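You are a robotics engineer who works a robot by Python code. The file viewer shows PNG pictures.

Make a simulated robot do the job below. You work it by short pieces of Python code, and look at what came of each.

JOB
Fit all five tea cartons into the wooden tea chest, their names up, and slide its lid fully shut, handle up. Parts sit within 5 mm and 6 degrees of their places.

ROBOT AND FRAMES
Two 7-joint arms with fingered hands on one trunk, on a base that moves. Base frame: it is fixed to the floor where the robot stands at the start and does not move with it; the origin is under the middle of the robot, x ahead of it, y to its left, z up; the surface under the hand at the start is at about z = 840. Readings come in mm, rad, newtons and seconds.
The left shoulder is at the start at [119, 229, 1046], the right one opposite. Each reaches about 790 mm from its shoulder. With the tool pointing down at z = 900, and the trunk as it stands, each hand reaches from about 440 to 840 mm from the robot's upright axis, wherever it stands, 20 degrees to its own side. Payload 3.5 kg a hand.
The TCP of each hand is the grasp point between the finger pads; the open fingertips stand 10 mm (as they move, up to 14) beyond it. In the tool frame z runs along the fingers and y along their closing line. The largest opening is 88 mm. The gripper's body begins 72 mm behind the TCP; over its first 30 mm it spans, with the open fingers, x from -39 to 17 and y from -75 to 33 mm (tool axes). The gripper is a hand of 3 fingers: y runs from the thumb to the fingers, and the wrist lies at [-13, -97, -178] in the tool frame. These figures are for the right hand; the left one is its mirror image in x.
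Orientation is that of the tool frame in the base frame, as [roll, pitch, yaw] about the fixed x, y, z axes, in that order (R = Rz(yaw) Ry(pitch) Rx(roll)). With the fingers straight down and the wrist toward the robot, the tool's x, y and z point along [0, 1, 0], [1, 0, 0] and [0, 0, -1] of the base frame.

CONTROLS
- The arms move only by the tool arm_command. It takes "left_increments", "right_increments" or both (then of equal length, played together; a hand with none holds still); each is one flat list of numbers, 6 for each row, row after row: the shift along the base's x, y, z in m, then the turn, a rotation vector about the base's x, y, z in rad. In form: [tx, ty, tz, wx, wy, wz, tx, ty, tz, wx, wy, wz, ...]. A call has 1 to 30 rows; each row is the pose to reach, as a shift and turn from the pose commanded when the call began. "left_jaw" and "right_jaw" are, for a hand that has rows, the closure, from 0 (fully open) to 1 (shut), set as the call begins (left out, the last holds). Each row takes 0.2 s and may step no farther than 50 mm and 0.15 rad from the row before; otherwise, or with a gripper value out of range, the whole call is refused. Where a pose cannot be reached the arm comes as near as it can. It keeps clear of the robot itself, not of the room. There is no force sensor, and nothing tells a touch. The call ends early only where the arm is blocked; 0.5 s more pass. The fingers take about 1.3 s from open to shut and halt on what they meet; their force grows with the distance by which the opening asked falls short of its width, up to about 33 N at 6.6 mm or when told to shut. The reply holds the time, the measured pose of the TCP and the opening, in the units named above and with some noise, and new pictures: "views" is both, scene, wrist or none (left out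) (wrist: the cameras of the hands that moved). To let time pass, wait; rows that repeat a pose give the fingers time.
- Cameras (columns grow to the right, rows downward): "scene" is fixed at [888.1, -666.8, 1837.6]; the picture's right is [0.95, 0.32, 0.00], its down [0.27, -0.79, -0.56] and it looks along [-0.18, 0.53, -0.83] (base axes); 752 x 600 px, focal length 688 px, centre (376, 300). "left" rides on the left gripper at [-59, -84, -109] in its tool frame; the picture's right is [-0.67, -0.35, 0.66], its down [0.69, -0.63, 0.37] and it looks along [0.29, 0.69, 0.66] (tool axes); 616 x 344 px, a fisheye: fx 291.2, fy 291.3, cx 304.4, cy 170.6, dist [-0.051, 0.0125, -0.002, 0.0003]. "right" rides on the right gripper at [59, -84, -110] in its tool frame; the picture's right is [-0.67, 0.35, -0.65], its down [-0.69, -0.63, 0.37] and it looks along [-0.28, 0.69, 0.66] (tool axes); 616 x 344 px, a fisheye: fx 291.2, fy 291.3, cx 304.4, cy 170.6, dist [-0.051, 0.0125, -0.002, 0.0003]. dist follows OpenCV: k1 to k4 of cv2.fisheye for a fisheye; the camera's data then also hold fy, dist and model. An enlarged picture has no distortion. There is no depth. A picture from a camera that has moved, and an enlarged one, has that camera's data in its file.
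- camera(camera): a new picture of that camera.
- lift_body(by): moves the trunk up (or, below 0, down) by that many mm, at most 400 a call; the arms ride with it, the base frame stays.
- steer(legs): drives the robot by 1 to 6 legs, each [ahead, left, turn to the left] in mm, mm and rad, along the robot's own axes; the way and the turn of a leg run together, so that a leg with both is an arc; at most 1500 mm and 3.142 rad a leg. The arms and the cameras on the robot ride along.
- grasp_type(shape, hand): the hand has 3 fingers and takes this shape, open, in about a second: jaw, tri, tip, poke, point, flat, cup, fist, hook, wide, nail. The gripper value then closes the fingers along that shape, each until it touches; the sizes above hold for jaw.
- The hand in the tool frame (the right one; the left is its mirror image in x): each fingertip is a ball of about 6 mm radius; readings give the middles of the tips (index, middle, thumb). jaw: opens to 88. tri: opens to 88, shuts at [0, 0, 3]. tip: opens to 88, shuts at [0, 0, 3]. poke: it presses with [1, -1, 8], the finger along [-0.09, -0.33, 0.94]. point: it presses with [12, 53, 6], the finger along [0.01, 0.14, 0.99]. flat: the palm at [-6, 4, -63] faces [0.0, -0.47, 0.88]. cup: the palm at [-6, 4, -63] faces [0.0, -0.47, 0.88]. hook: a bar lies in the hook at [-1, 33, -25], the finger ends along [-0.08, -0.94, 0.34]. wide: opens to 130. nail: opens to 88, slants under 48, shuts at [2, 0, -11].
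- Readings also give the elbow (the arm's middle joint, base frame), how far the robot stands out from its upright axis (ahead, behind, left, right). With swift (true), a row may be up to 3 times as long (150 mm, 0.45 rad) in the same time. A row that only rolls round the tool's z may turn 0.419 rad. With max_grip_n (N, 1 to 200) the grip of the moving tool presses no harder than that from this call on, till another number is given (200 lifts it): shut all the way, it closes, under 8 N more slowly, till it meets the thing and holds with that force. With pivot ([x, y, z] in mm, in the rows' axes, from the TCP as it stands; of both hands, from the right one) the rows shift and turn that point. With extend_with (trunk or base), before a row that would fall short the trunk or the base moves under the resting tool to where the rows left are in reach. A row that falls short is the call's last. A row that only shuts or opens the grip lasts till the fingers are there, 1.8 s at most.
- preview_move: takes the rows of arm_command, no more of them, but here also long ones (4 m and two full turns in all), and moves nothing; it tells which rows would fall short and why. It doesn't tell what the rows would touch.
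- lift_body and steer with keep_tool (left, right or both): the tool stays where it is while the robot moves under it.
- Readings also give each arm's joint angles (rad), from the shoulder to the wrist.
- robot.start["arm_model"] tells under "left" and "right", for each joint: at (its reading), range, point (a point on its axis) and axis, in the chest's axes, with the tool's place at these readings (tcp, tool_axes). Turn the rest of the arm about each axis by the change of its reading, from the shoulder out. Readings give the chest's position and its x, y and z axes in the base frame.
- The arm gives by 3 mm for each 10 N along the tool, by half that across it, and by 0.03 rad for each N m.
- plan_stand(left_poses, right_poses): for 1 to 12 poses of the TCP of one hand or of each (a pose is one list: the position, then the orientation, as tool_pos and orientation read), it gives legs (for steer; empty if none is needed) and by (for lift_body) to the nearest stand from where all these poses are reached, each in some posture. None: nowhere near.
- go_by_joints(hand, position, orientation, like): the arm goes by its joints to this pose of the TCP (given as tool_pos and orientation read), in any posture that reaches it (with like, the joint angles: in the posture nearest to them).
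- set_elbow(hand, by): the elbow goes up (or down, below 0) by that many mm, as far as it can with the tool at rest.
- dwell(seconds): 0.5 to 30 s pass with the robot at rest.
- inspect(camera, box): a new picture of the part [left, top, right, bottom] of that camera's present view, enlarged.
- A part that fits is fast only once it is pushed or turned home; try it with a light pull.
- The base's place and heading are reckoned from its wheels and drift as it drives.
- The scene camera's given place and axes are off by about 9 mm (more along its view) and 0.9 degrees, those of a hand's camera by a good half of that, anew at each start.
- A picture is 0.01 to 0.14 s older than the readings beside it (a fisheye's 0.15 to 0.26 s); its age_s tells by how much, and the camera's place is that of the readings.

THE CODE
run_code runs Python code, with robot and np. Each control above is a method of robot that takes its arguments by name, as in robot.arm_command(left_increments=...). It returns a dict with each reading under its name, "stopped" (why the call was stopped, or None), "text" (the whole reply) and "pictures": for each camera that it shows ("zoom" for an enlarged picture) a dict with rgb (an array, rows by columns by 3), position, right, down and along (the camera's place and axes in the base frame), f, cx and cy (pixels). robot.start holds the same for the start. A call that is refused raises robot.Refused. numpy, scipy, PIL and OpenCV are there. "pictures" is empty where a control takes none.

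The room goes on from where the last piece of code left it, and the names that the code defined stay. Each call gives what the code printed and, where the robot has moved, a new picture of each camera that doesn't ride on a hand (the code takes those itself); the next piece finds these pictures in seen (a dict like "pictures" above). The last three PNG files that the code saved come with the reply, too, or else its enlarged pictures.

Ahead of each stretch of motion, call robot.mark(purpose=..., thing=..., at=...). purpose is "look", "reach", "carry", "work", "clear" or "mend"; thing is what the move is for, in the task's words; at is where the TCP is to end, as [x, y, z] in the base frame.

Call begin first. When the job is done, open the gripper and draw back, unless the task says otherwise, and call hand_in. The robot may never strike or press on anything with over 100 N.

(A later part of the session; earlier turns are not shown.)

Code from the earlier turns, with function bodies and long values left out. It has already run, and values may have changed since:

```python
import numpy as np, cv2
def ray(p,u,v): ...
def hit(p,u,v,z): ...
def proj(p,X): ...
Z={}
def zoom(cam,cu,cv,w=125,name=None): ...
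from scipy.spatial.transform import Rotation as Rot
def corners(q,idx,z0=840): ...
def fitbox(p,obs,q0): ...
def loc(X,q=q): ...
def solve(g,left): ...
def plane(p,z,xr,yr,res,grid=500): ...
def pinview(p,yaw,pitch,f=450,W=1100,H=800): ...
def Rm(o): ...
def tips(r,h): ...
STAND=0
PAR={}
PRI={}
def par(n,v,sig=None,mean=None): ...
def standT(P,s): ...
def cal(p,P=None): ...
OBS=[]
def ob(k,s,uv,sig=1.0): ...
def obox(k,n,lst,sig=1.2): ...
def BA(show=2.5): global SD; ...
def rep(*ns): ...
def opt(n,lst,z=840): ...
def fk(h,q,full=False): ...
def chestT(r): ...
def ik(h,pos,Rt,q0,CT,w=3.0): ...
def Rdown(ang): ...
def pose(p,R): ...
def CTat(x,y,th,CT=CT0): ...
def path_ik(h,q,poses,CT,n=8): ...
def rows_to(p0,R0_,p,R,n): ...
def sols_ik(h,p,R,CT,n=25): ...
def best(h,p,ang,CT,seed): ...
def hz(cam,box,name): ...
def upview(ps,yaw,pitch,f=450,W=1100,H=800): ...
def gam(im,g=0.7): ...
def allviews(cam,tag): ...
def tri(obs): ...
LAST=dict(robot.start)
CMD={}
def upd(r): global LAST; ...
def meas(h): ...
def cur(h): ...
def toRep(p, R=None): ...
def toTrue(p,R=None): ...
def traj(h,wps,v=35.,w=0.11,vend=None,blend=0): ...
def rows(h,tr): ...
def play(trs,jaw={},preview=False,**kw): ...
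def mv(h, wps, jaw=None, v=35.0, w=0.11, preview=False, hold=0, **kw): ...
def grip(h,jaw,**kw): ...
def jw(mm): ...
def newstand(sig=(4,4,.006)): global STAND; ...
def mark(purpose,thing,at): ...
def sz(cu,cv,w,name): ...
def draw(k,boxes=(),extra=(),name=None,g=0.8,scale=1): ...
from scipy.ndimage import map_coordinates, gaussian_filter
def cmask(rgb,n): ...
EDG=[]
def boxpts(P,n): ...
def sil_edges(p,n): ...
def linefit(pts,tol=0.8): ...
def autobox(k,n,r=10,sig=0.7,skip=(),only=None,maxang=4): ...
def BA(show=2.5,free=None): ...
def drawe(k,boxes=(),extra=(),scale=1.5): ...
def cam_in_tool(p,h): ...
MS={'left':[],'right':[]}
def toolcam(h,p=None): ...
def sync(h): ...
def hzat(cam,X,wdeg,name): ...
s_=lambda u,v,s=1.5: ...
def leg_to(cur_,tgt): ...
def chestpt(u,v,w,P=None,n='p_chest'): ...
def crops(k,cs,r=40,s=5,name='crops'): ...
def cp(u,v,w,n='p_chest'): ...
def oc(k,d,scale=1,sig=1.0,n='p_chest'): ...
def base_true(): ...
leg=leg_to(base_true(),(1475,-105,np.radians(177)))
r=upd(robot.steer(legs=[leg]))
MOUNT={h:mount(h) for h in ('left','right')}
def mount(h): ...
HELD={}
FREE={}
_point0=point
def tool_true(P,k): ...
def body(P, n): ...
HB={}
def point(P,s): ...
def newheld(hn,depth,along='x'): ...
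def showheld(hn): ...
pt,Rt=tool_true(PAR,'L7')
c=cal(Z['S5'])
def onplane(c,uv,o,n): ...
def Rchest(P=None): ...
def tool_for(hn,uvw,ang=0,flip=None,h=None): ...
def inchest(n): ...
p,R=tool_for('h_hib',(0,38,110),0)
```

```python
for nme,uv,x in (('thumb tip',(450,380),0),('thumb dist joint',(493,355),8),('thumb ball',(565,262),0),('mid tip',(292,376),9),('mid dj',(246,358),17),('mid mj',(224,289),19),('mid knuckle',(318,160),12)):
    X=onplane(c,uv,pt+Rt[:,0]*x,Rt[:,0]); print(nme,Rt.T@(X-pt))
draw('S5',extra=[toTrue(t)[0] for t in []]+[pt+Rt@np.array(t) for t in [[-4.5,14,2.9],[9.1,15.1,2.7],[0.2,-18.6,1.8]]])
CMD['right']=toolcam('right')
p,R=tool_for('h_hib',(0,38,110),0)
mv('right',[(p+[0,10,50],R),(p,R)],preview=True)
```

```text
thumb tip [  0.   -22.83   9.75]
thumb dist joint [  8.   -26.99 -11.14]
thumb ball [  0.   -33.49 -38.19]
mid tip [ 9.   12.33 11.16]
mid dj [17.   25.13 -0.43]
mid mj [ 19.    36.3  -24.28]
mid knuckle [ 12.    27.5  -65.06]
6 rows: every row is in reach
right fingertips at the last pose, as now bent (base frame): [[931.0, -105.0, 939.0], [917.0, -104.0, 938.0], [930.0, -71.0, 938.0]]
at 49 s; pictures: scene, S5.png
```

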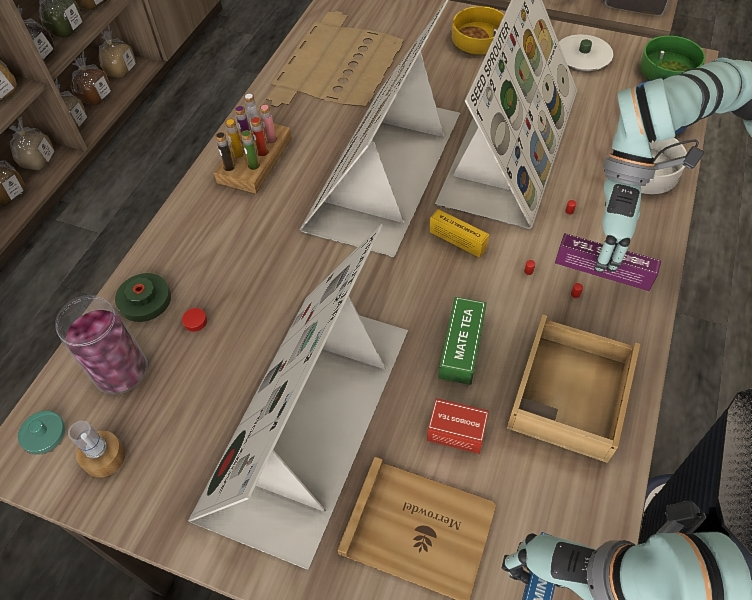

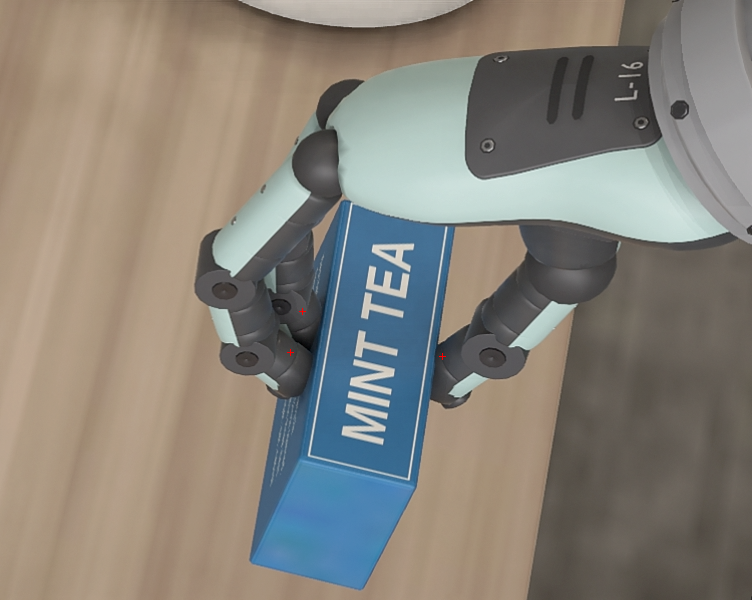

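```python
newheld('h_mint',3); HELD['mint#a']=('L7','h_mint')
autobox('L7','mint#a',r=12); BA(free=['h_mint']); autobox('L7','mint#a',r=5); autobox('L7c','mint#a',r=10); autobox('R5b','mint#a',r=25); autobox('S5','mint#a',r=35)
print([(e[0],e[1][2],e[2][2]) for e in EDG if e[1][1]=='mint#a'])
BA(); rep('s1','s3','s4','c_left','c_right','c_scene','zt','p_chest','d_chest','g'); showheld('h_hib'); showheld('h_mint')
for n in PAR:
    if n.startswith('e_'): print(n,PAR[n][:3],np.degrees(PAR[n][3:]))
pt,Rt=tool_true(PAR,'L7'); drawe('S5',['mint#a'],extra=[pt+Rt@np.array(t) for t in [[-4.5,14,2.9],[9.1,15.1,2.7],[0.2,-18.6,1.8]]],scale=1.2)
```

```text
rms 0.19 n 5
[('L7', (-1, -1, 0), (-1, -1, 1)), ('L7', (-1, -1, 0), (-1, 1, 0)), ('L7', (-1, -1, 1), (1, -1, 1)), ('L7', (-1, 1, 0), (1, 1, 0)), ('L7', (1, 1, 0), (1, 1, 1)), ('L7c', (-1, -1, 1), (1, -1, 1)), ('L7c', (-1, 1, 0), (1, 1, 0)), ('L7c', (1, 1, 0), (1, 1, 1)), ('R5b', (-1, -1, 0), (-1, -1, 1)), ('R5b', (-1, -1, 0), (-1, 1, 0)), ('R5b', (-1, 1, 0), (1, 1, 0)), ('S5', (-1, -1, 0), (-1, -1, 1)), ('S5', (-1, -1, 0), (1, -1, 0)), ('S5', (-1, -1, 1), (-1, 1, 1)), ('S5', (-1, 1, 1), (1, 1, 1)), ('S5', (1, -1, 0), (1, 1, 0)), ('S5', (1, 1, 0), (1, 1, 1))]
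rms 0.73 n 317
  big L1 [('k2bot',)] [-2.63  0.02]
  big R5b ['ub,vb,hb'] [-0.47  3.69]
  big R5c ['ui,-vi,hf'] [-2.25 -4.33]
  big L7b ['ui,L,hf'] [ 2.52 -0.25]
  big R6c [('mate', (1, -1, 0)), ('mate', (1, 1, 0))] [-1.75 -2.75]
  big L8b [('roo', (-1, -1, 1)), ('roo', (-1, 1, 1))] [1.56 1.81]
  big S5 [('mint#a', (-1, -1, 1)), ('mint#a', (-1, 1, 1))] [2.37 1.71]
s1 [-3.73 -0.3   0.16] +- [0.74 1.41 0.12]
s3 [56.73 59.75  3.08] +- [1.77 2.37 0.12]
s4 [83.01 46.18  3.25] +- [1.6  2.14 0.14]
c_left [ 5.83 -3.38 -2.53 -0.21  0.21  0.24] +- [0.65 0.72 0.66 0.09 0.07 0.1 ]
c_right [-0.01  5.11  8.49 -0.4   0.43 -1.13] +- [0.71 0.66 0.72 0.1  0.1  0.09]
c_scene [  7.16  -2.91 -15.57   0.5   -1.3    1.2 ] +- [2.01 1.32 2.08 0.06 0.08 0.1 ]
zt [839.21] +- [0.66]
p_chest [1006.21 -107.27   -3.32] +- [1.22 1.32 0.12]
d_chest [157.32 184.62  61.15] +- [0.31 0.38 0.25]
g [ 70.71  84.93   5.43  50.45  50.79  56.13  74.91 -14.67 -57.08  46.13] +- [0.14 0.25 0.3  0.31 0.3  0.3  0.15 0.21 0.33 0.4 ]
h_hib [-0.34 -1.85 -7.96] [ 0.03 -0.72  1.64] +- [0.58 0.63 0.72] [0.39 0.16 0.17]
h_mint [ 1.01 -1.95 -2.56] [ 0.13  0.25 -0.26] +- [0.69 0.63 0.69] [0.22 0.3  0.16]
e_left_24 [-1.12 -0.09  0.53] [0.11 0.04 0.08]
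e_left_53 [ 0.4  -0.96  0.09] [-0.28 -0.02 -0.07]
e_left_73 [0. 0. 0.] [0. 0. 0.]
e_left_88 [0. 0. 0.] [0. 0. 0.]
e_right_177 [ 0.61  0.63 -0.75] [ 0.12  0.13 -0.  ]
e_right_195 [-1.13 -0.06  3.1 ] [ 0.3  -0.21  0.03]
e_right_219 [0. 0. 0.] [0. 0. 0.]
e_left_458 [-0.17 -0.85 -0.89] [ 0.38  0.16 -0.04]
e_right_458 [ 0.17  0.85 -0.92] [-0.04 -0.12  0.13]
e_right_492 [-0.19 -0.89 -0.54] [ 0.03 -0.21 -0.12]
e_left_492 [0.2  0.88 0.86] [-0.08  0.05  0.02]
at 49 s; pictures: S5.png
```

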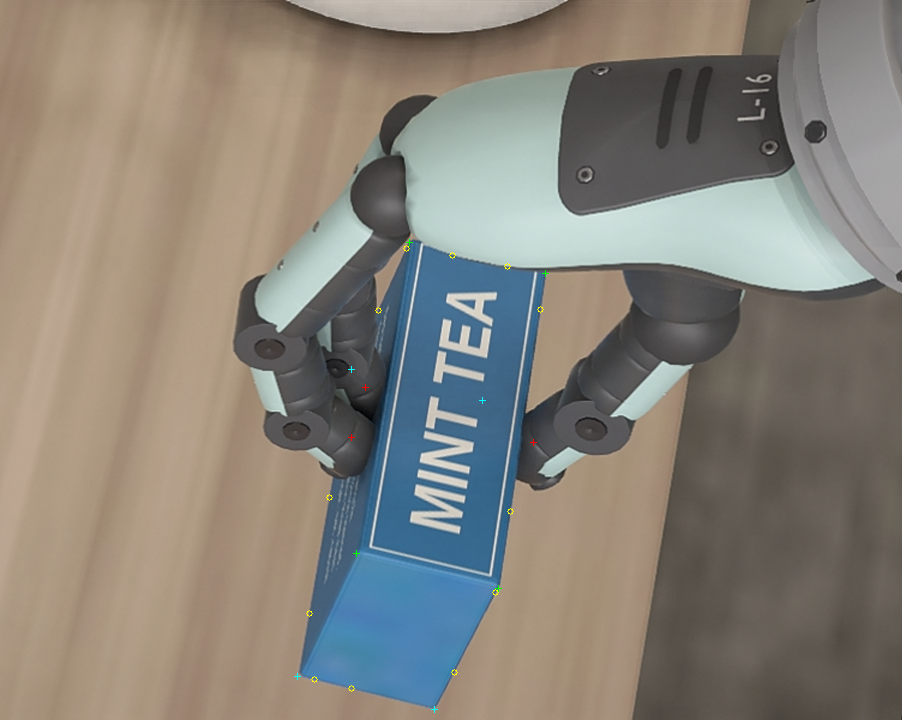

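```python
EDG[:]=[e for e in EDG if not (e[0]=='S5' and (e[1][2],e[2][2])==((-1,-1,1),(-1,1,1))) and not (e[0]=='R6c' and (e[1][2],e[2][2])==((1,-1,0),(1,1,0)))]
for n in ('e_right_195','e_left_53'): PRI[n]=(np.zeros(6),np.array([1,1,2.5,.004,.004,.004]))
BA(show=3); rep('s4','c_left','c_right','c_scene','zt','p_chest'); showheld('h_hib'); showheld('h_mint')
for n in ('e_right_195','e_left_53'): print(n,PAR[n][:3])
CMD['right']=((toolcam('right')[0]+meas('right')[0])/2,toolcam('right')[1])
p,R=tool_for('h_hib',(0,40,110),0)
mv('right',[(p+[0,8,40],R),(p,R)],v=[32,20],hold=1)
hzat('right',chestpt(0,50,70),62,'R7'); HELD['hib#b']=('R7','h_hib'); sz(590,340,150,'S8')
autobox('R7','hib#b',r=8); autobox('S8','hib#b',r=10)
CP=lambda ss:[point(PAR,cp(*s.split(','))) for s in ss]
ks=['W,L,H','-W,L,H','ui,L,H','-ui,L,H','ui,L,hl','-ui,L,hl','ui,vi,hl','-ui,vi,hl','W,L,0','-W,L,0','ui,-vi,H','W,-L,H']
drawe('R7',['hib#b'],extra=CP(ks)); drawe('S8',['hib#b'],extra=CP(ks),scale=1.3)
```

```text
rms 0.66 n 315
  big R5b ['ub,vb,hb'] [-0.32  3.51]
  big R5c ['ui,-vi,hf'] [-2.57 -4.03]
s4 [81.36 47.21  3.27] +- [1.68 2.17 0.14]
c_left [ 6.34 -3.68 -2.36 -0.26  0.2   0.23] +- [0.72 0.76 0.72 0.09 0.07 0.1 ]
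c_right [-0.77  5.79 10.   -0.32  0.36 -1.12] +- [0.76 0.71 0.8  0.11 0.1  0.1 ]
c_scene [  7.41  -2.89 -11.96   0.53  -1.36   1.17] +- [2.06 1.32 2.29 0.06 0.09 0.11]
zt [839.67] +- [0.69]
p_chest [1004.27 -106.83   -3.27] +- [1.33 1.37 0.13]
h_hib [-0.34 -1.6  -6.41] [ 0.07 -0.63  1.61] +- [0.62 0.67 0.78] [0.39 0.16 0.17]
h_mint [ 0.48 -2.16 -2.7 ] [ 0.21 -0.16 -0.33] +- [0.75 0.69 0.73] [0.22 0.31 0.17]
e_right_195 [-1.1  -0.36  5.98]
e_left_53 [ 0.65 -0.82  0.84]
right at [929.2 -88.5 945.4] err [0.9  0.29 2.13] [-0.01  0.06  0.12] grip 20.9 q [ 1.93  1.04 -1.27  1.9   2.36 -1.17 -0.04]
right centre 248 246
at 51 s; pictures: scene, R7.png, S8.png
```

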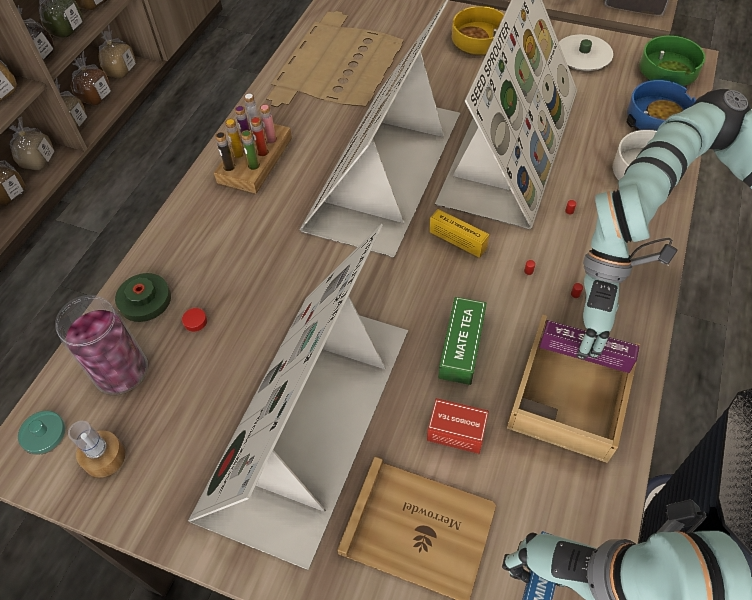

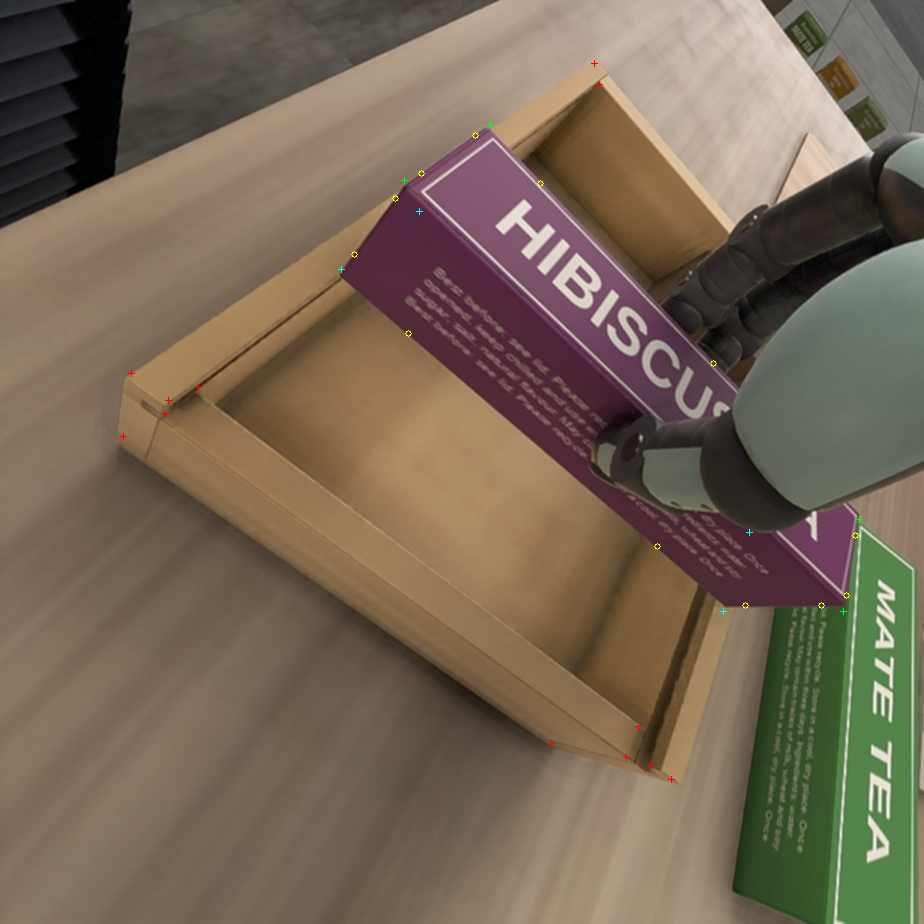

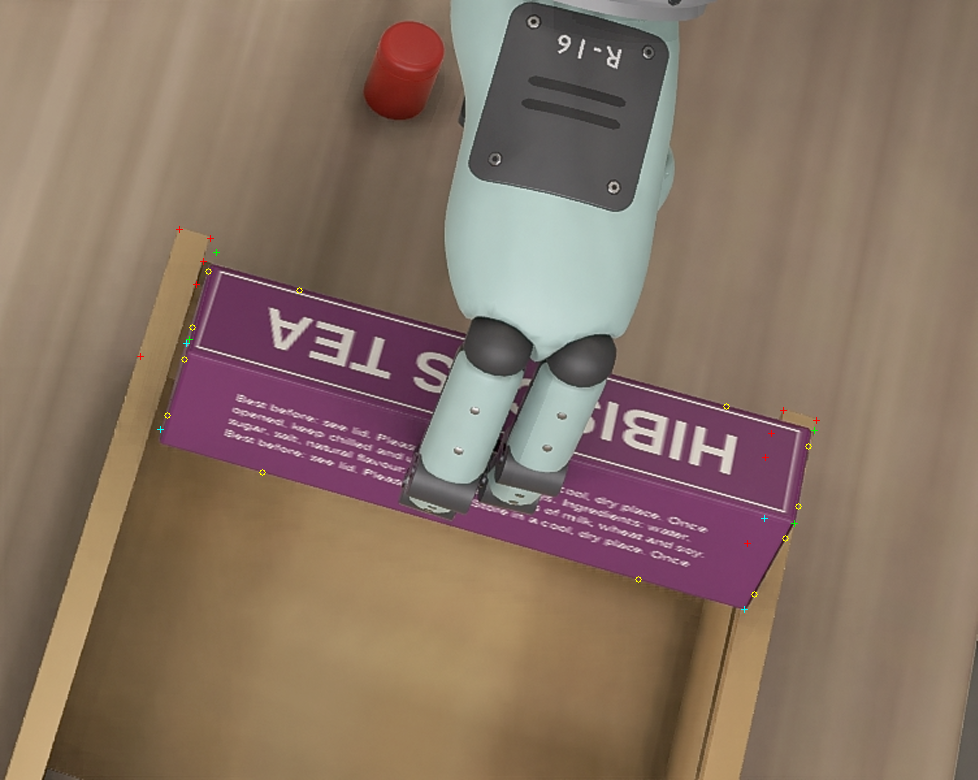

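```python
CHE=[('W,L,H','W,-L,H'),('-W,L,H','-W,-L,H'),('ui,L,H','ui,-vi,H'),('-ui,L,H','-ui,-vi,H'),('ui,-vi,H','-ui,-vi,H'),('W,-L,H','-W,-L,H'),
     ('ui,vi,hl','-ui,vi,hl'),('ui,L,hl','-ui,L,hl'),('W,L,H','ui,L,H'),('-W,L,H','-ui,L,H'),('ub,vb,hb','-ui,vb,hb'),('ub,vb,hb','ub,-vi,hb'),
     ('W,L,0','W,L,H'),('-W,L,0','-W,L,H'),('W,-L,0','W,-L,H'),('-W,-L,0','-W,-L,H')]
def chest_solids():
    W,L,H=PAR['d_chest']; W/=2; L/=2; ui,vi,hf,hl,hgb,hg,ug,ub,vb,hb=PAR['g']
    return [((ui,-L,0),(W,L,H)),((-W,-L,0),(-ui,L,H)),((-ui,-L,0),(ui,-vi,H)),((-ui,vi,0),(ui,L,hl)),((-ui,-vi,0),(ub,vb,hb))]
def rayhit(o,X,lo,hi,m=0.4):
    d=X-o; d=np.where(np.abs(d)<1e-9,1e-9,d); t1=(np.array(lo)+m-o)/d; t2=(np.array(hi)-m-o)/d
    a=np.minimum(t1,t2).max(); b=np.maximum(t1,t2).min(); return a<b and a<1 and b>0
def hidden(o,X,boxes=(),n='p_chest'):
    Rc=Rot.from_rotvec([0,0,PAR[n][2]]).as_matrix(); c=chestpt(0,0,0,n=n)
    if any(rayhit(Rc.T@(o-c),Rc.T@(X-c),*s) for s in chest_solids()): return True
    for b in boxes:
        bo,bR=body(PAR,b); L,W=PAR['d_'+b.split('#')[0]]
        if rayhit(bR.T@(o-bo),bR.T@(X-bo),(-L/2,-W/2,-PAR['Hc'][0]),(L/2,W/2,0),m=-1.5): return True
    return False
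def autoedges(k,specs,r=4,sig=0.7,boxes=(),n='p_chest',gmin=0.35,occl=True):
    p=cal(Z[k]); rgb=p['rgb']; lab=gaussian_filter(cv2.cvtColor(rgb,cv2.COLOR_RGB2LAB).astype(float),(0.8,0.8,0)); Hh,Ww=rgb.shape[:2]
    hsv=cv2.cvtColor(cv2.GaussianBlur(rgb,(0,0),1),cv2.COLOR_RGB2HSV).astype(float); wood=((hsv[...,0]>9)&(hsv[...,0]<26)&(hsv[...,1]>45)).astype(float)
    ts=np.arange(-r-2,r+2.01,0.25); got=[]
    for sa,sb in specs:
        EDG[:]=[e for e in EDG if not(e[0]==k and e[1][0]=='fn' and (e[1][2],e[2][2])==(sa[2],sb[2]))]
        A,Bq=point(PAR,sa),point(PAR,sb)
        if min((A-p['position'])@p['along'],(Bq-p['position'])@p['along'])<5: continue
        ua,ub=proj(p,[A,Bq]); L=np.linalg.norm(ub-ua)
        if L<14: continue
        t=(ub-ua)/L; nn=np.array([-t[1],t[0]]); pts=[]; N=int(np.clip(L/4,10,50))
        for s in np.linspace(0.04 if L>80 else .2,0.96 if L>80 else .8,N):
            X=A+(Bq-A)*s
            if occl and hidden(p['position'],X,boxes,n): continue
            c=proj(p,X)[0]; xy=c+ts[:,None]*nn
            if xy.min()<3 or xy[:,0].max()>Ww-4 or xy[:,1].max()>Hh-4: continue
            m=map_coordinates(wood,[xy[:,1],xy[:,0]],order=1)
            if max(m[:4].mean(),m[-4:].mean())<.5: continue
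            pr=np.mean([np.stack([map_coordinates(lab[...,c_],[xy[:,1]+a*t[1],xy[:,0]+a*t[0]],order=1) for c_ in range(3)],1) for a in (-2,0,2)],0)
            g=np.linalg.norm(np.gradient(pr,axis=0),axis=1); i=8+np.argmax(g[8:-8])
            if g[i]<gmin or i in(8,len(g)-9): continue
            w=g[i-5:i+6]**4; pts.append(c+nn*(ts[i-5:i+6]@w/w.sum()))
        f=linefit(pts,0.6) if len(pts)>=6 else None
        if f is None or f[1]<0.5*len(pts): continue
        d=f[0][1]-f[0][0]
        if np.linalg.norm(d)>8 and np.degrees(np.arccos(min(1,abs(d@t)/np.linalg.norm(d))))<(2.5 if np.linalg.norm(d)>40 else 6): EDG.append((k,sa,sb,f[0],sig)); got.append(sa[2]+'|'+sb[2])
    return got
def autochest(k,r=4,boxes=(),n='p_chest',sig=0.7): return autoedges(k,[(cp(*a.split(','),n=n),cp(*b.split(','),n=n)) for a,b in CHE],r,sig,boxes,n)
oc('R7',{'W,L,H':(125,378),'-W,L,H':(681,784),'-ui,L,hl':(633,763),'ui,vi,hl':(197,392),'W,L,0':(116,444),'-W,L,0':(548,747)},1.5,1.5)
newheld('h_hib2',6.5); HELD['hib#b']=('R7','h_hib2'); PAR['h_hib2']=PAR['h_hib'].copy()
BA(free=['h_hib2',Z['R7']['pose'],'s4'])
autobox('R7','hib#b',r=5); autobox('S8','hib#b',r=6); autobox('R7','mate',r=8)
for k,b in (('R7',['hib#b']),('S8',['hib#b']),('chest',[]),('chestfar',[]),('S6',[]),('R5b',[]),('L7b',['mint#a']),('L7c',['mint#a']),('L8b',[])): print(k,len(autochest(k,3,b)))
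BA(show=3); rep('s4','c_left','c_right','c_scene','zt','p_chest','d_chest','g','d_hib'); showheld('h_hib2'); inchest('hib#b'); print(PAR[Z['R7']['pose']])
drawe('R7',['hib#b'],extra=CP(ks)); drawe('S8',['hib#b'],extra=CP(ks),scale=1.3)
```

```text
rms 0.79 n 62
  big R7 ['-W,L,H'] [-3.83  0.82]
  big L8b [('roo', (-1, -1, 1)), ('roo', (-1, 1, 1))] [1.56 1.82]
R7 11
S8 7
chest 15
chestfar 8
S6 9
R5b 13
L7b 6
L7c 8
L8b 7
rms 0.76 n 420
  big R5b ['ui,-vi,H'] [-3.13  0.72]
  big R5c ['ui,-vi,hf'] [-3.88 -4.2 ]
  big R7 ['-W,L,0'] [5.   0.72]
  big R7 ['ui,L,H', 'ui,-vi,H'] [ 3.44 -0.83]
  big S8 ['ui,L,H', 'ui,-vi,H'] [2.45 2.46]
s4 [81.55 44.75  3.12] +- [1.55 1.97 0.11]
c_left [ 6.69 -4.47 -2.26 -0.26  0.17  0.25] +- [0.7  0.73 0.69 0.09 0.07 0.1 ]
c_right [-1.62  6.3  10.31 -0.27  0.49 -1.06] +- [0.68 0.67 0.73 0.1  0.09 0.09]
c_scene [  5.95  -3.51 -11.79   0.48  -1.29   1.18] +- [1.92 1.17 2.16 0.05 0.08 0.1 ]
zt [840.17] +- [0.67]
p_chest [1004.   -107.44   -3.28] +- [1.26 1.33 0.13]
d_chest [156.91 184.09  61.26] +- [0.31 0.38 0.22]
g [ 70.48  84.52   6.08  50.71  50.9   56.21  74.62 -14.66 -56.95  47.37] +- [0.14 0.18 0.25 0.22 0.28 0.28 0.16 0.09 0.16 0.25]
d_hib [138.4   25.82] +- [0.28 0.14]
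h_hib2 [-0.81 -2.07 -5.92] [-0.06 -0.01 -0.01] +- [0.59 0.61 0.69] [0.47 0.17 0.18]
hib#b top middle uvw [  0.74  39.81 110.32] rpy [-0.29 -0.49  1.4 ]
[ 0.57 -0.53 -1.47 -0.    0.   -0.01]
at 51 s; pictures: R7.png, S8.png
```

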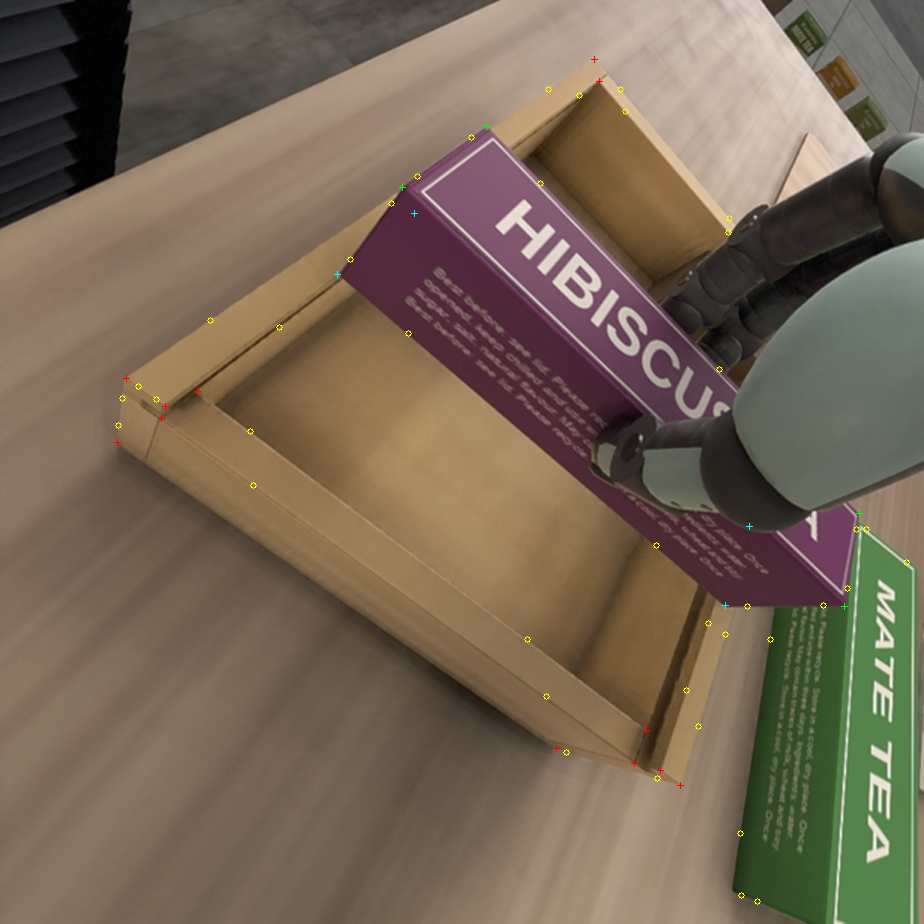

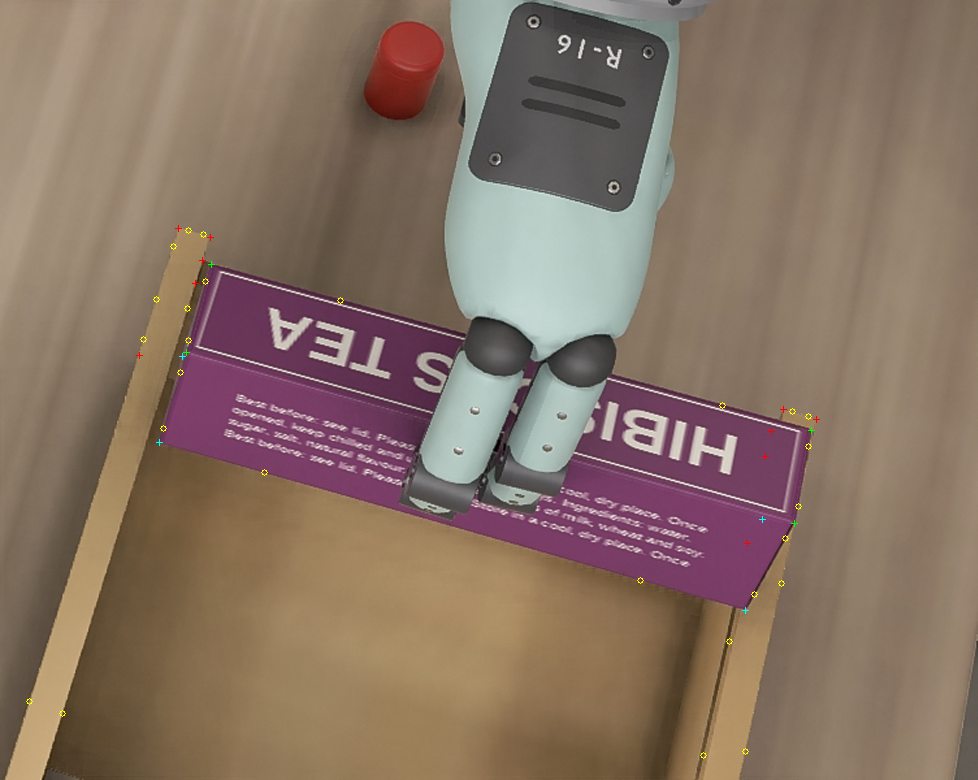

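```python
EDG[:]=[e for e in EDG if not (e[1][0]=='fn' and (e[1][2],e[2][2])==('ui,L,H','ui,-vi,H') and e[0] in('S8','R7','chest','chestfar'))]
OBS[:]=[o for o in OBS if not(o[1][0]=='fn' and (o[0],o[1][2]) in(('R5c','ui,-vi,hf'),('R7','-W,L,0'),('R5b','ui,-vi,H'),('R5b','ub,vb,hb')))]
BA(show=3); rep('d_chest','g','d_hib'); inchest('hib#b')
def rebase(h,k):   # take the fitted tool pose of picture k as the commanded one
    CMD[h]=toRep(*tool_true(PAR,k))
rebase('right','R7')
p,R=tool_for('h_hib2',(0,40,96),0); p1,_=tool_for('h_hib2',(0,40,107),0)
mv('right',[(p1,R),(p,R)],v=[3,6],hold=1)
hzat('right',chestpt(0,45,65),62,'R8'); sz(590,345,150,'S9'); newheld('h_hib3',6); PAR['h_hib3']=PAR['h_hib2'].copy(); HELD['hib#c']=('R8','h_hib3')
def measure(kh,ks_,n,hn,others=(),r=7,cn='p_chest'):
    fr=[hn,Z[kh]['pose']]
    for rr in (r,4):
        for k in [kh]+list(ks_): autobox(k,n,r=rr)
        autochest(kh,rr-1,[n]+list(others),n=cn); BA(show=4,free=fr)
    return inchest(n)
CHE=[e for e in CHE if e!=('ui,L,H','ui,-vi,H')]
measure('R8',['S9'],'hib#c','h_hib3'); showheld('h_hib3'); drawe('R8',['hib#c'],extra=CP(ks)); drawe('S9',['hib#c'],scale=1.3)
```

```text
rms 0.67 n 413
d_chest [156.93 184.09  61.22] +- [0.31 0.38 0.22]
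g [ 70.56  84.52   6.05  50.66  50.86  56.17  74.62 -14.7  -56.94  47.29] +- [0.14 0.18 0.25 0.22 0.28 0.28 0.16 0.09 0.16 0.25]
d_hib [138.39  25.82] +- [0.28 0.14]
hib#b top middle uvw [  0.7   39.81 110.27] rpy [-0.29 -0.49  1.4 ]
right at [927.  -87.5 930.1] err [-1.13  1.13 -0.22] [-0.14  0.11 -0.19] grip 20.9 q [ 1.91  1.04 -1.29  1.92  2.29 -1.12 -0.01]
right centre 263 235
rms 0.64 n 22
rms 0.62 n 24
hib#c top middle uvw [-0.75 39.52 97.1 ] rpy [-0.21  0.17  0.01]
h_hib3 [-0.86 -1.77 -5.38] [-0.08 -0.04  0.02] +- [0.09 0.19 0.15] [0.46 0.15 0.13]
at 52 s; pictures: scene, R8.png, S9.png
```

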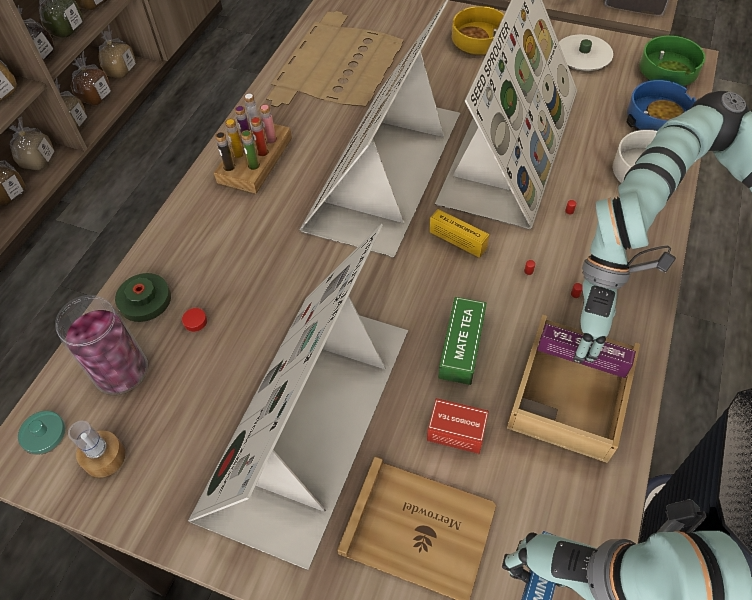

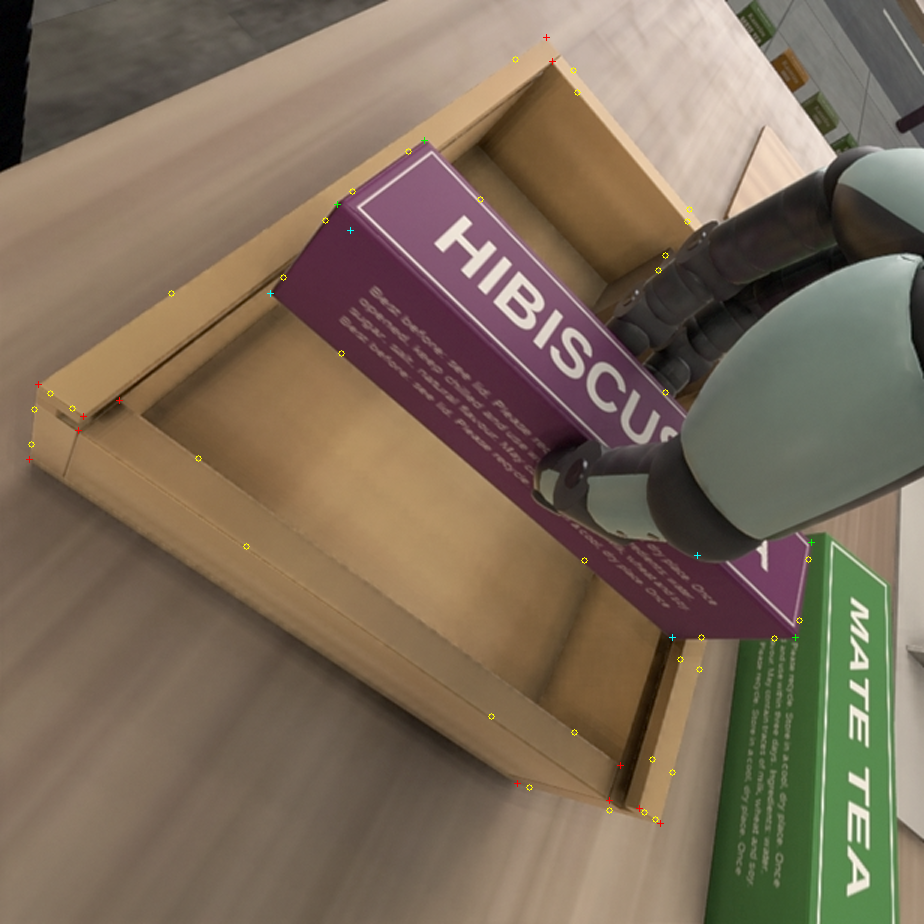

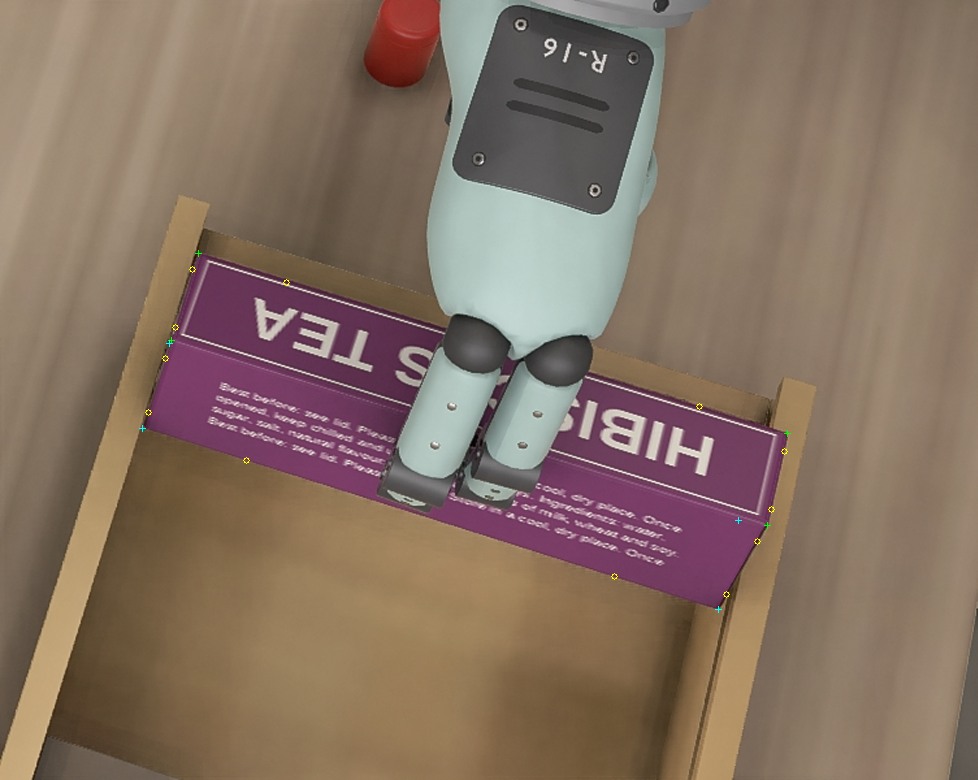

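```python
rebase('right','R8')
p,R=tool_for('h_hib3',(0,45,46.9),0); p1,_=tool_for('h_hib3',(0,43,70),0); p2,_=tool_for('h_hib3',(0,45,52),0)
mv('right',[(p1,R),(p2,R),(p,R)],v=[14,12,5])
grip('right',jw(34)); print(LAST['right_fingertips'])
hzat('right',chestpt(0,45,40),62,'R9'); sz(590,350,150,'S10')
par('p_hib#in',np.r_[chestpt(0,45,0)[:2],PAR['p_chest'][2]])
def measure_in(kh,ks_,ns,others=(),r=7,cn='p_chest',freechest=False):
    fr=['p_'+n for n in ns]+([Z[kh]['pose']] if kh else [])+([cn] if freechest else [])
    for rr in (r,4):
        for k in ([kh] if kh else [])+list(ks_):
            for n in ns: autobox(k,n,r=rr,only=lambda a,b:a[2]==1 and b[2]==1)
            autochest(k,rr-1,list(ns)+list(others),n=cn)
        BA(show=4,free=fr)
    return [inchest(n) for n in ns]
measure_in('R9',['S10'],['hib#in']); drawe('R9',['hib#in'],extra=CP(ks)); drawe('S10',['hib#in'],extra=CP(ks),scale=1.3)
```

```text
right at [929.2 -82.7 880.5] err [ 0.39  0.64 -1.2 ] [-0.15  0.18 -0.08] grip 21.0 q [ 1.8   1.04 -1.31  1.96  2.15 -1.04 -0.04]
right at [927.8 -82.1 878.7] err [-1.01  1.24 -3.  ] [-0.04  0.11 -0.08] grip 32.4 q [ 1.8   1.04 -1.31  1.96  2.15 -1.04 -0.04]
[[5.0, 22.1, 3.2], [-9.0, 22.8, 3.0], [-0.4, -24.0, 2.8]]
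right centre 303 218
rms 0.58 n 13
rms 0.82 n 13
hib#in top middle uvw [ 1.15 45.61 47.1 ] rpy [0.   0.   0.37]
at 55 s; pictures: scene, R9.png, S10.png
```

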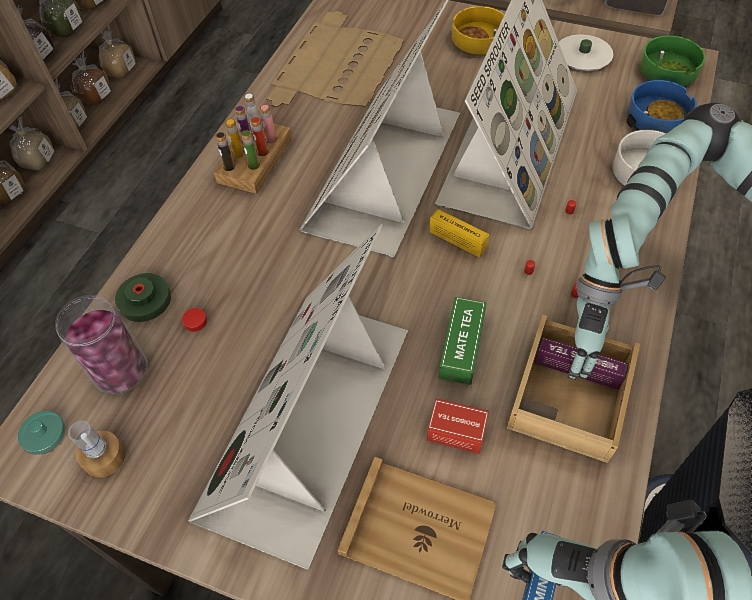

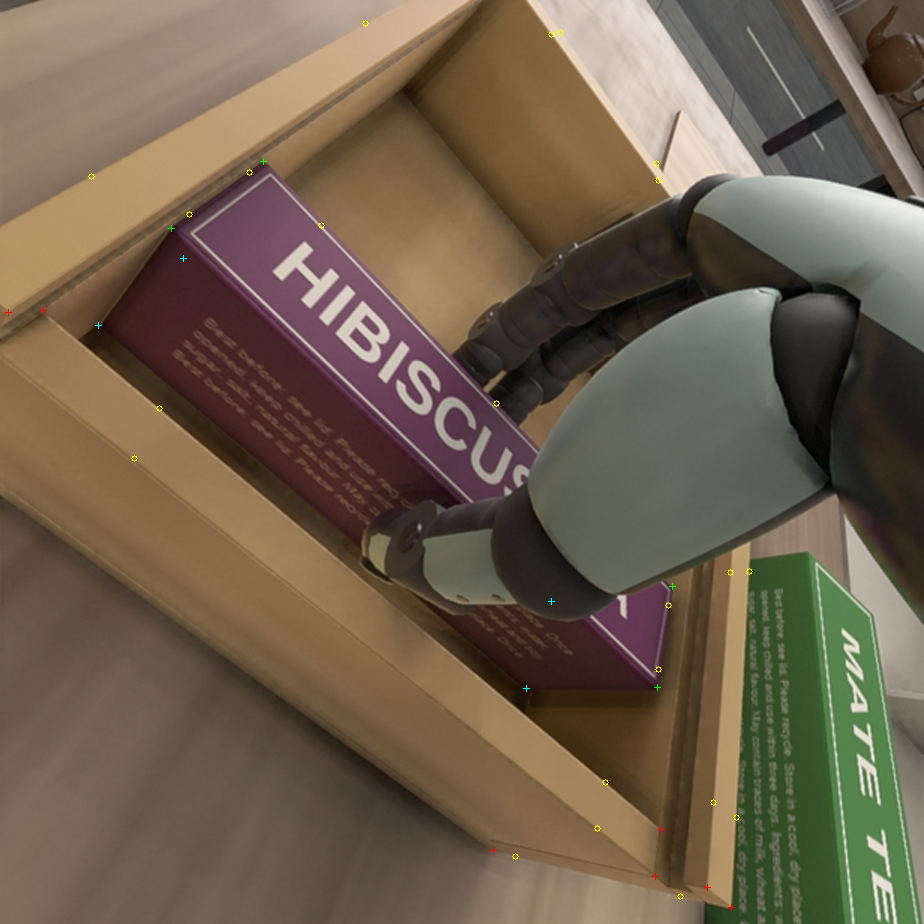

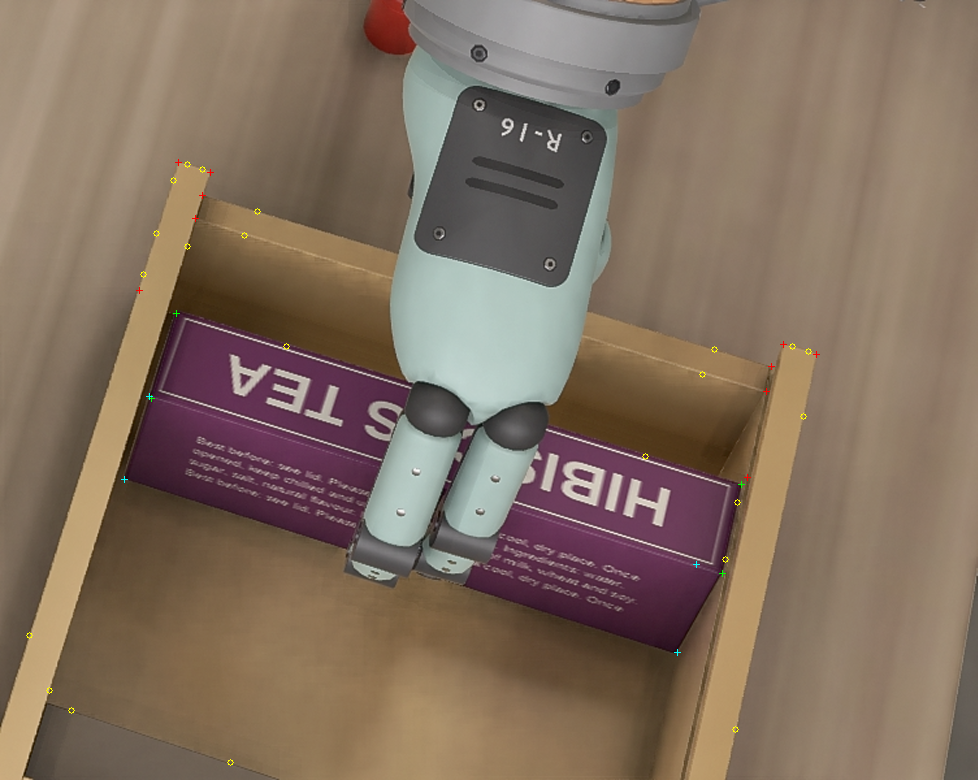

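```python
def Rc_down(a): return Rdown(np.degrees(PAR['p_chest'][2])+a)
rebase('right','R9'); p0=toTrue(*CMD['right'])[0]; print(Rchest().T@(p0-chestpt(0,0,0)))
Rp=Rc_down(-90)
mark('work','hibiscus tea carton',chestpt(3,102.5,28))
mv('right',[(p0+[0,0,26],None)],v=20)
mv('right',[(chestpt(3,71,67),Rp),(chestpt(3,71.5,28),Rp),(chestpt(3,96,28),Rp),(chestpt(3,102.3,28),Rp)],jaw=0.0,v=[8,18,10,4],hold=1)
print(LAST['right_fingertips'])
hzat('right',chestpt(0,65,40),62,'R10'); sz(590,345,150,'S11')
par('p_hib#1#in',np.r_[chestpt(0,71,0)[:2],PAR['p_chest'][2]])
measure_in('R10',['S11'],['hib#1#in']); drawe('R10',['hib#1#in'],extra=CP(ks)); drawe('S11',['hib#1#in'],extra=CP(ks),scale=1.3)
```

```text
[ 1.84 43.47 39.38]
right at [928.5 -82.3 905.3] err [-1.3   0.92 -0.26] [ 0.12 -0.07 -0.09] grip 32.4 q [ 1.84  1.05 -1.29  1.95  2.22 -1.09 -0.02]
right at [935.7 -25.4 869.2] err [-1.82 -0.51  1.02] [ 0.2  -0.6  -0.23] grip 83.4 q [ 1.72  1.21 -1.29  2.02  2.24 -1.06 -0.19]
[[4.9, 50.7, 2.2], [-10.2, 49.6, 3.2], [0.7, -51.4, 1.1]]
right centre 343 160
rms 3156.64 n 6
  big R10 [('hib#1#in', (1, -1, 1)), ('hib#1#in', (1, 1, 1))] [345.24 360.26]
  big R10 ['-W,L,H', '-W,-L,H'] [-0.65 -3.05]
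  big S11 [('hib#1#in', (1, -1, 1)), ('hib#1#in', (1, 1, 1))] [5415.52 5386.44]
rms 0.92 n 3
hib#1#in top middle uvw [-30995176.77  -1723490.45        47.1 ] rpy [  0.     0.   -64.06]
at 59 s; pictures: scene, R10.png, S11.png
```

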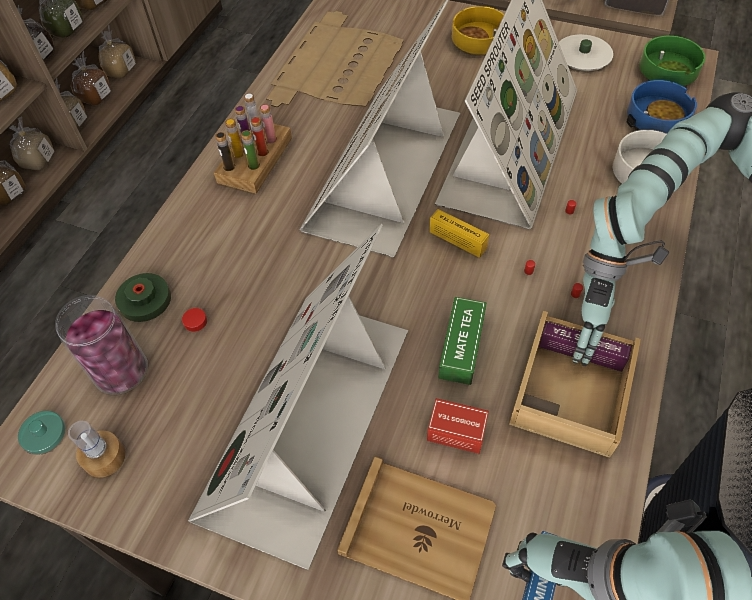

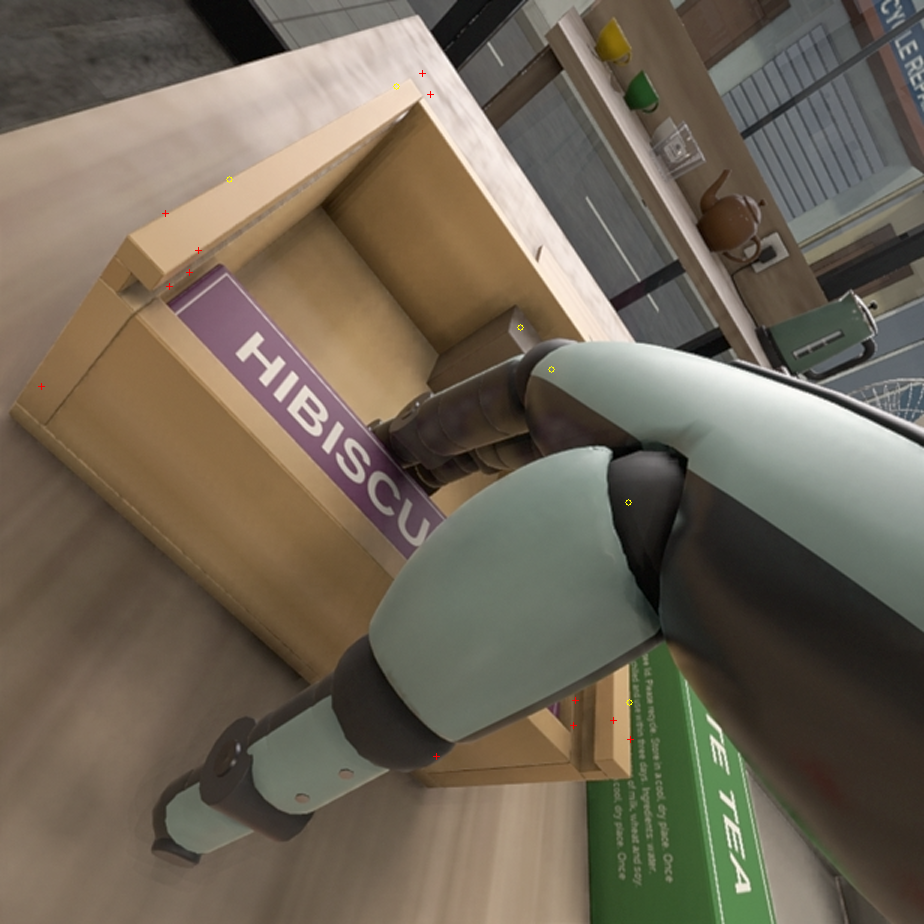

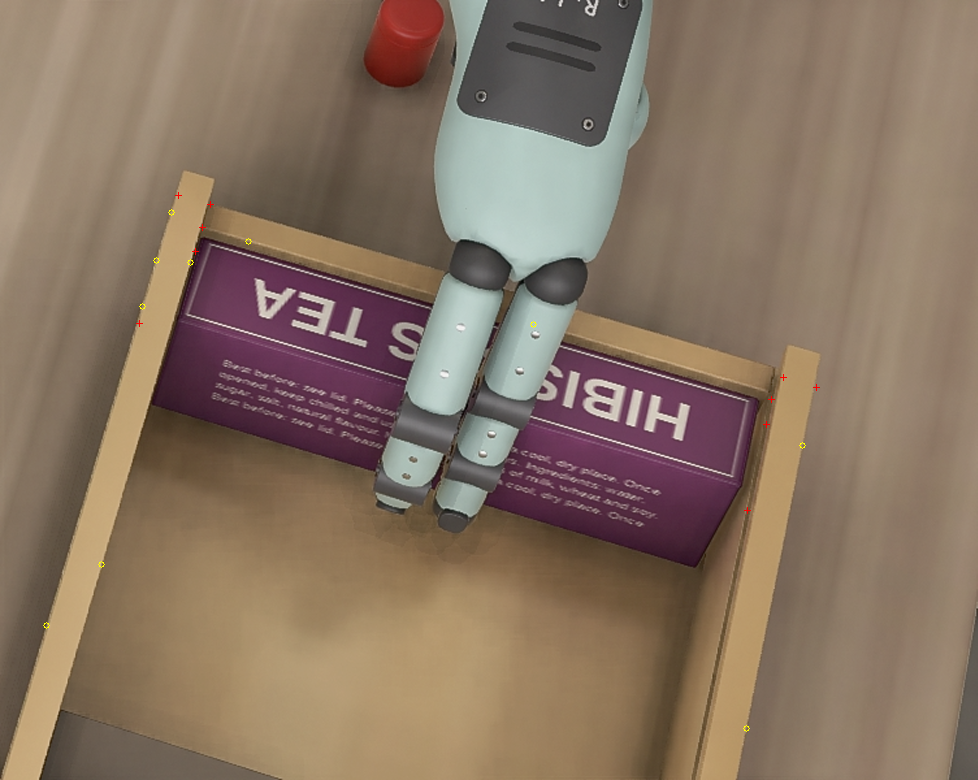

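```python
EDG[:]=[e for e in EDG if e[0] not in('R10','S11')]; PAR[Z['R10']['pose']][:]=0
CN='p_chest'
def chestpt(u,v,w,P=None,n=None):
    P=P or PAR; x,y,a=P[n or CN]; c,s=np.cos(a),np.sin(a); return np.array([x+c*u-s*v,y+s*u+c*v,P['zt'][0]+w])
def Rchest(P=None): return Rot.from_rotvec([0,0,(P or PAR)[CN][2]]).as_matrix()
def Rc_down(a): return Rdown(np.degrees(PAR[CN][2])+a)
CP=lambda ss:[point(PAR,cp(*s.split(','),n=CN)) for s in ss]
def newchest(du=0,dv=0,da=0):
    global CN
    v=np.r_[chestpt(du,dv,0)[:2],PAR[CN][2]+np.radians(da)]; CN='p_chest%d'%sum(k.startswith('p_chest') for k in PAR); par(CN,v,[8,8,.08])
def newin(n,u,v,a=0): par('p_'+n,np.r_[chestpt(u,v,0)[:2],PAR[CN][2]+np.radians(a)],[6,6,.1])
newchest(0,8)
oc('S11',{'-W,L,H':(183,170),'-ui,L,H':(214,180),'W,L,H':(820,354),'ui,L,H':(788,346)},1.3,1.0,n=CN)
oc('R10',{'W,L,H':(127,236),'W,L,0':(10,413),'-W,L,H':(632,778),'-W,L,0':(429,786),'W,-L,H':(411,79)},1.5,1.5,n=CN)
sz(570,400,170,'S11b')
BA(free=[CN,Z['R10']['pose']]); newin('hib#1#in',0,71.5)
def measure_in(kh,ks_,ns,others=(),r=7,freechest=True):
    fr=['p_'+n for n in ns]+([Z[kh]['pose']] if kh else [])+([CN] if freechest else [])
    for rr in (r,4):
        for k in ([kh] if kh else [])+list(ks_):
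            for n in ns: autobox(k,n,r=rr,only=lambda a,b:a[2]==1 and b[2]==1 or (a[2]==0 and b[2]==0 and k[0]=='S'))
            autochest(k,rr-1,list(ns)+list(others),n=CN)
        BA(show=4,free=fr)
    return [inchest(n) for n in ns]
measure_in('R10',['S11','S11b'],['hib#1#in'],r=5); rep('p_chest',CN); print(PAR[Z['R10']['pose']])
drawe('S11b',['hib#1#in'],extra=CP(ks),scale=1.3)
```

```text
rms 0.49 n 9
rms 0.93 n 51
  big R10 [('hib#1#in', (-1, -1, 1)), ('hib#1#in', (1, -1, 1))] [-3.24 -3.12]
rms 0.95 n 51
  big R10 [('hib#1#in', (-1, -1, 1)), ('hib#1#in', (1, -1, 1))] [-3.29 -3.04]
hib#1#in top middle uvw [-0.13 70.56 47.1 ] rpy [0.   0.   0.04]
p_chest [1004.02 -107.36   -3.28] +- [1.26 1.33 0.13]
p_chest1 [1004.9   -98.79   -2.59] +- [0.05 0.06 0.03]
[-0.45 -0.44  0.59 -0.   -0.    0.  ]
at 59 s; pictures: S11b.png
```

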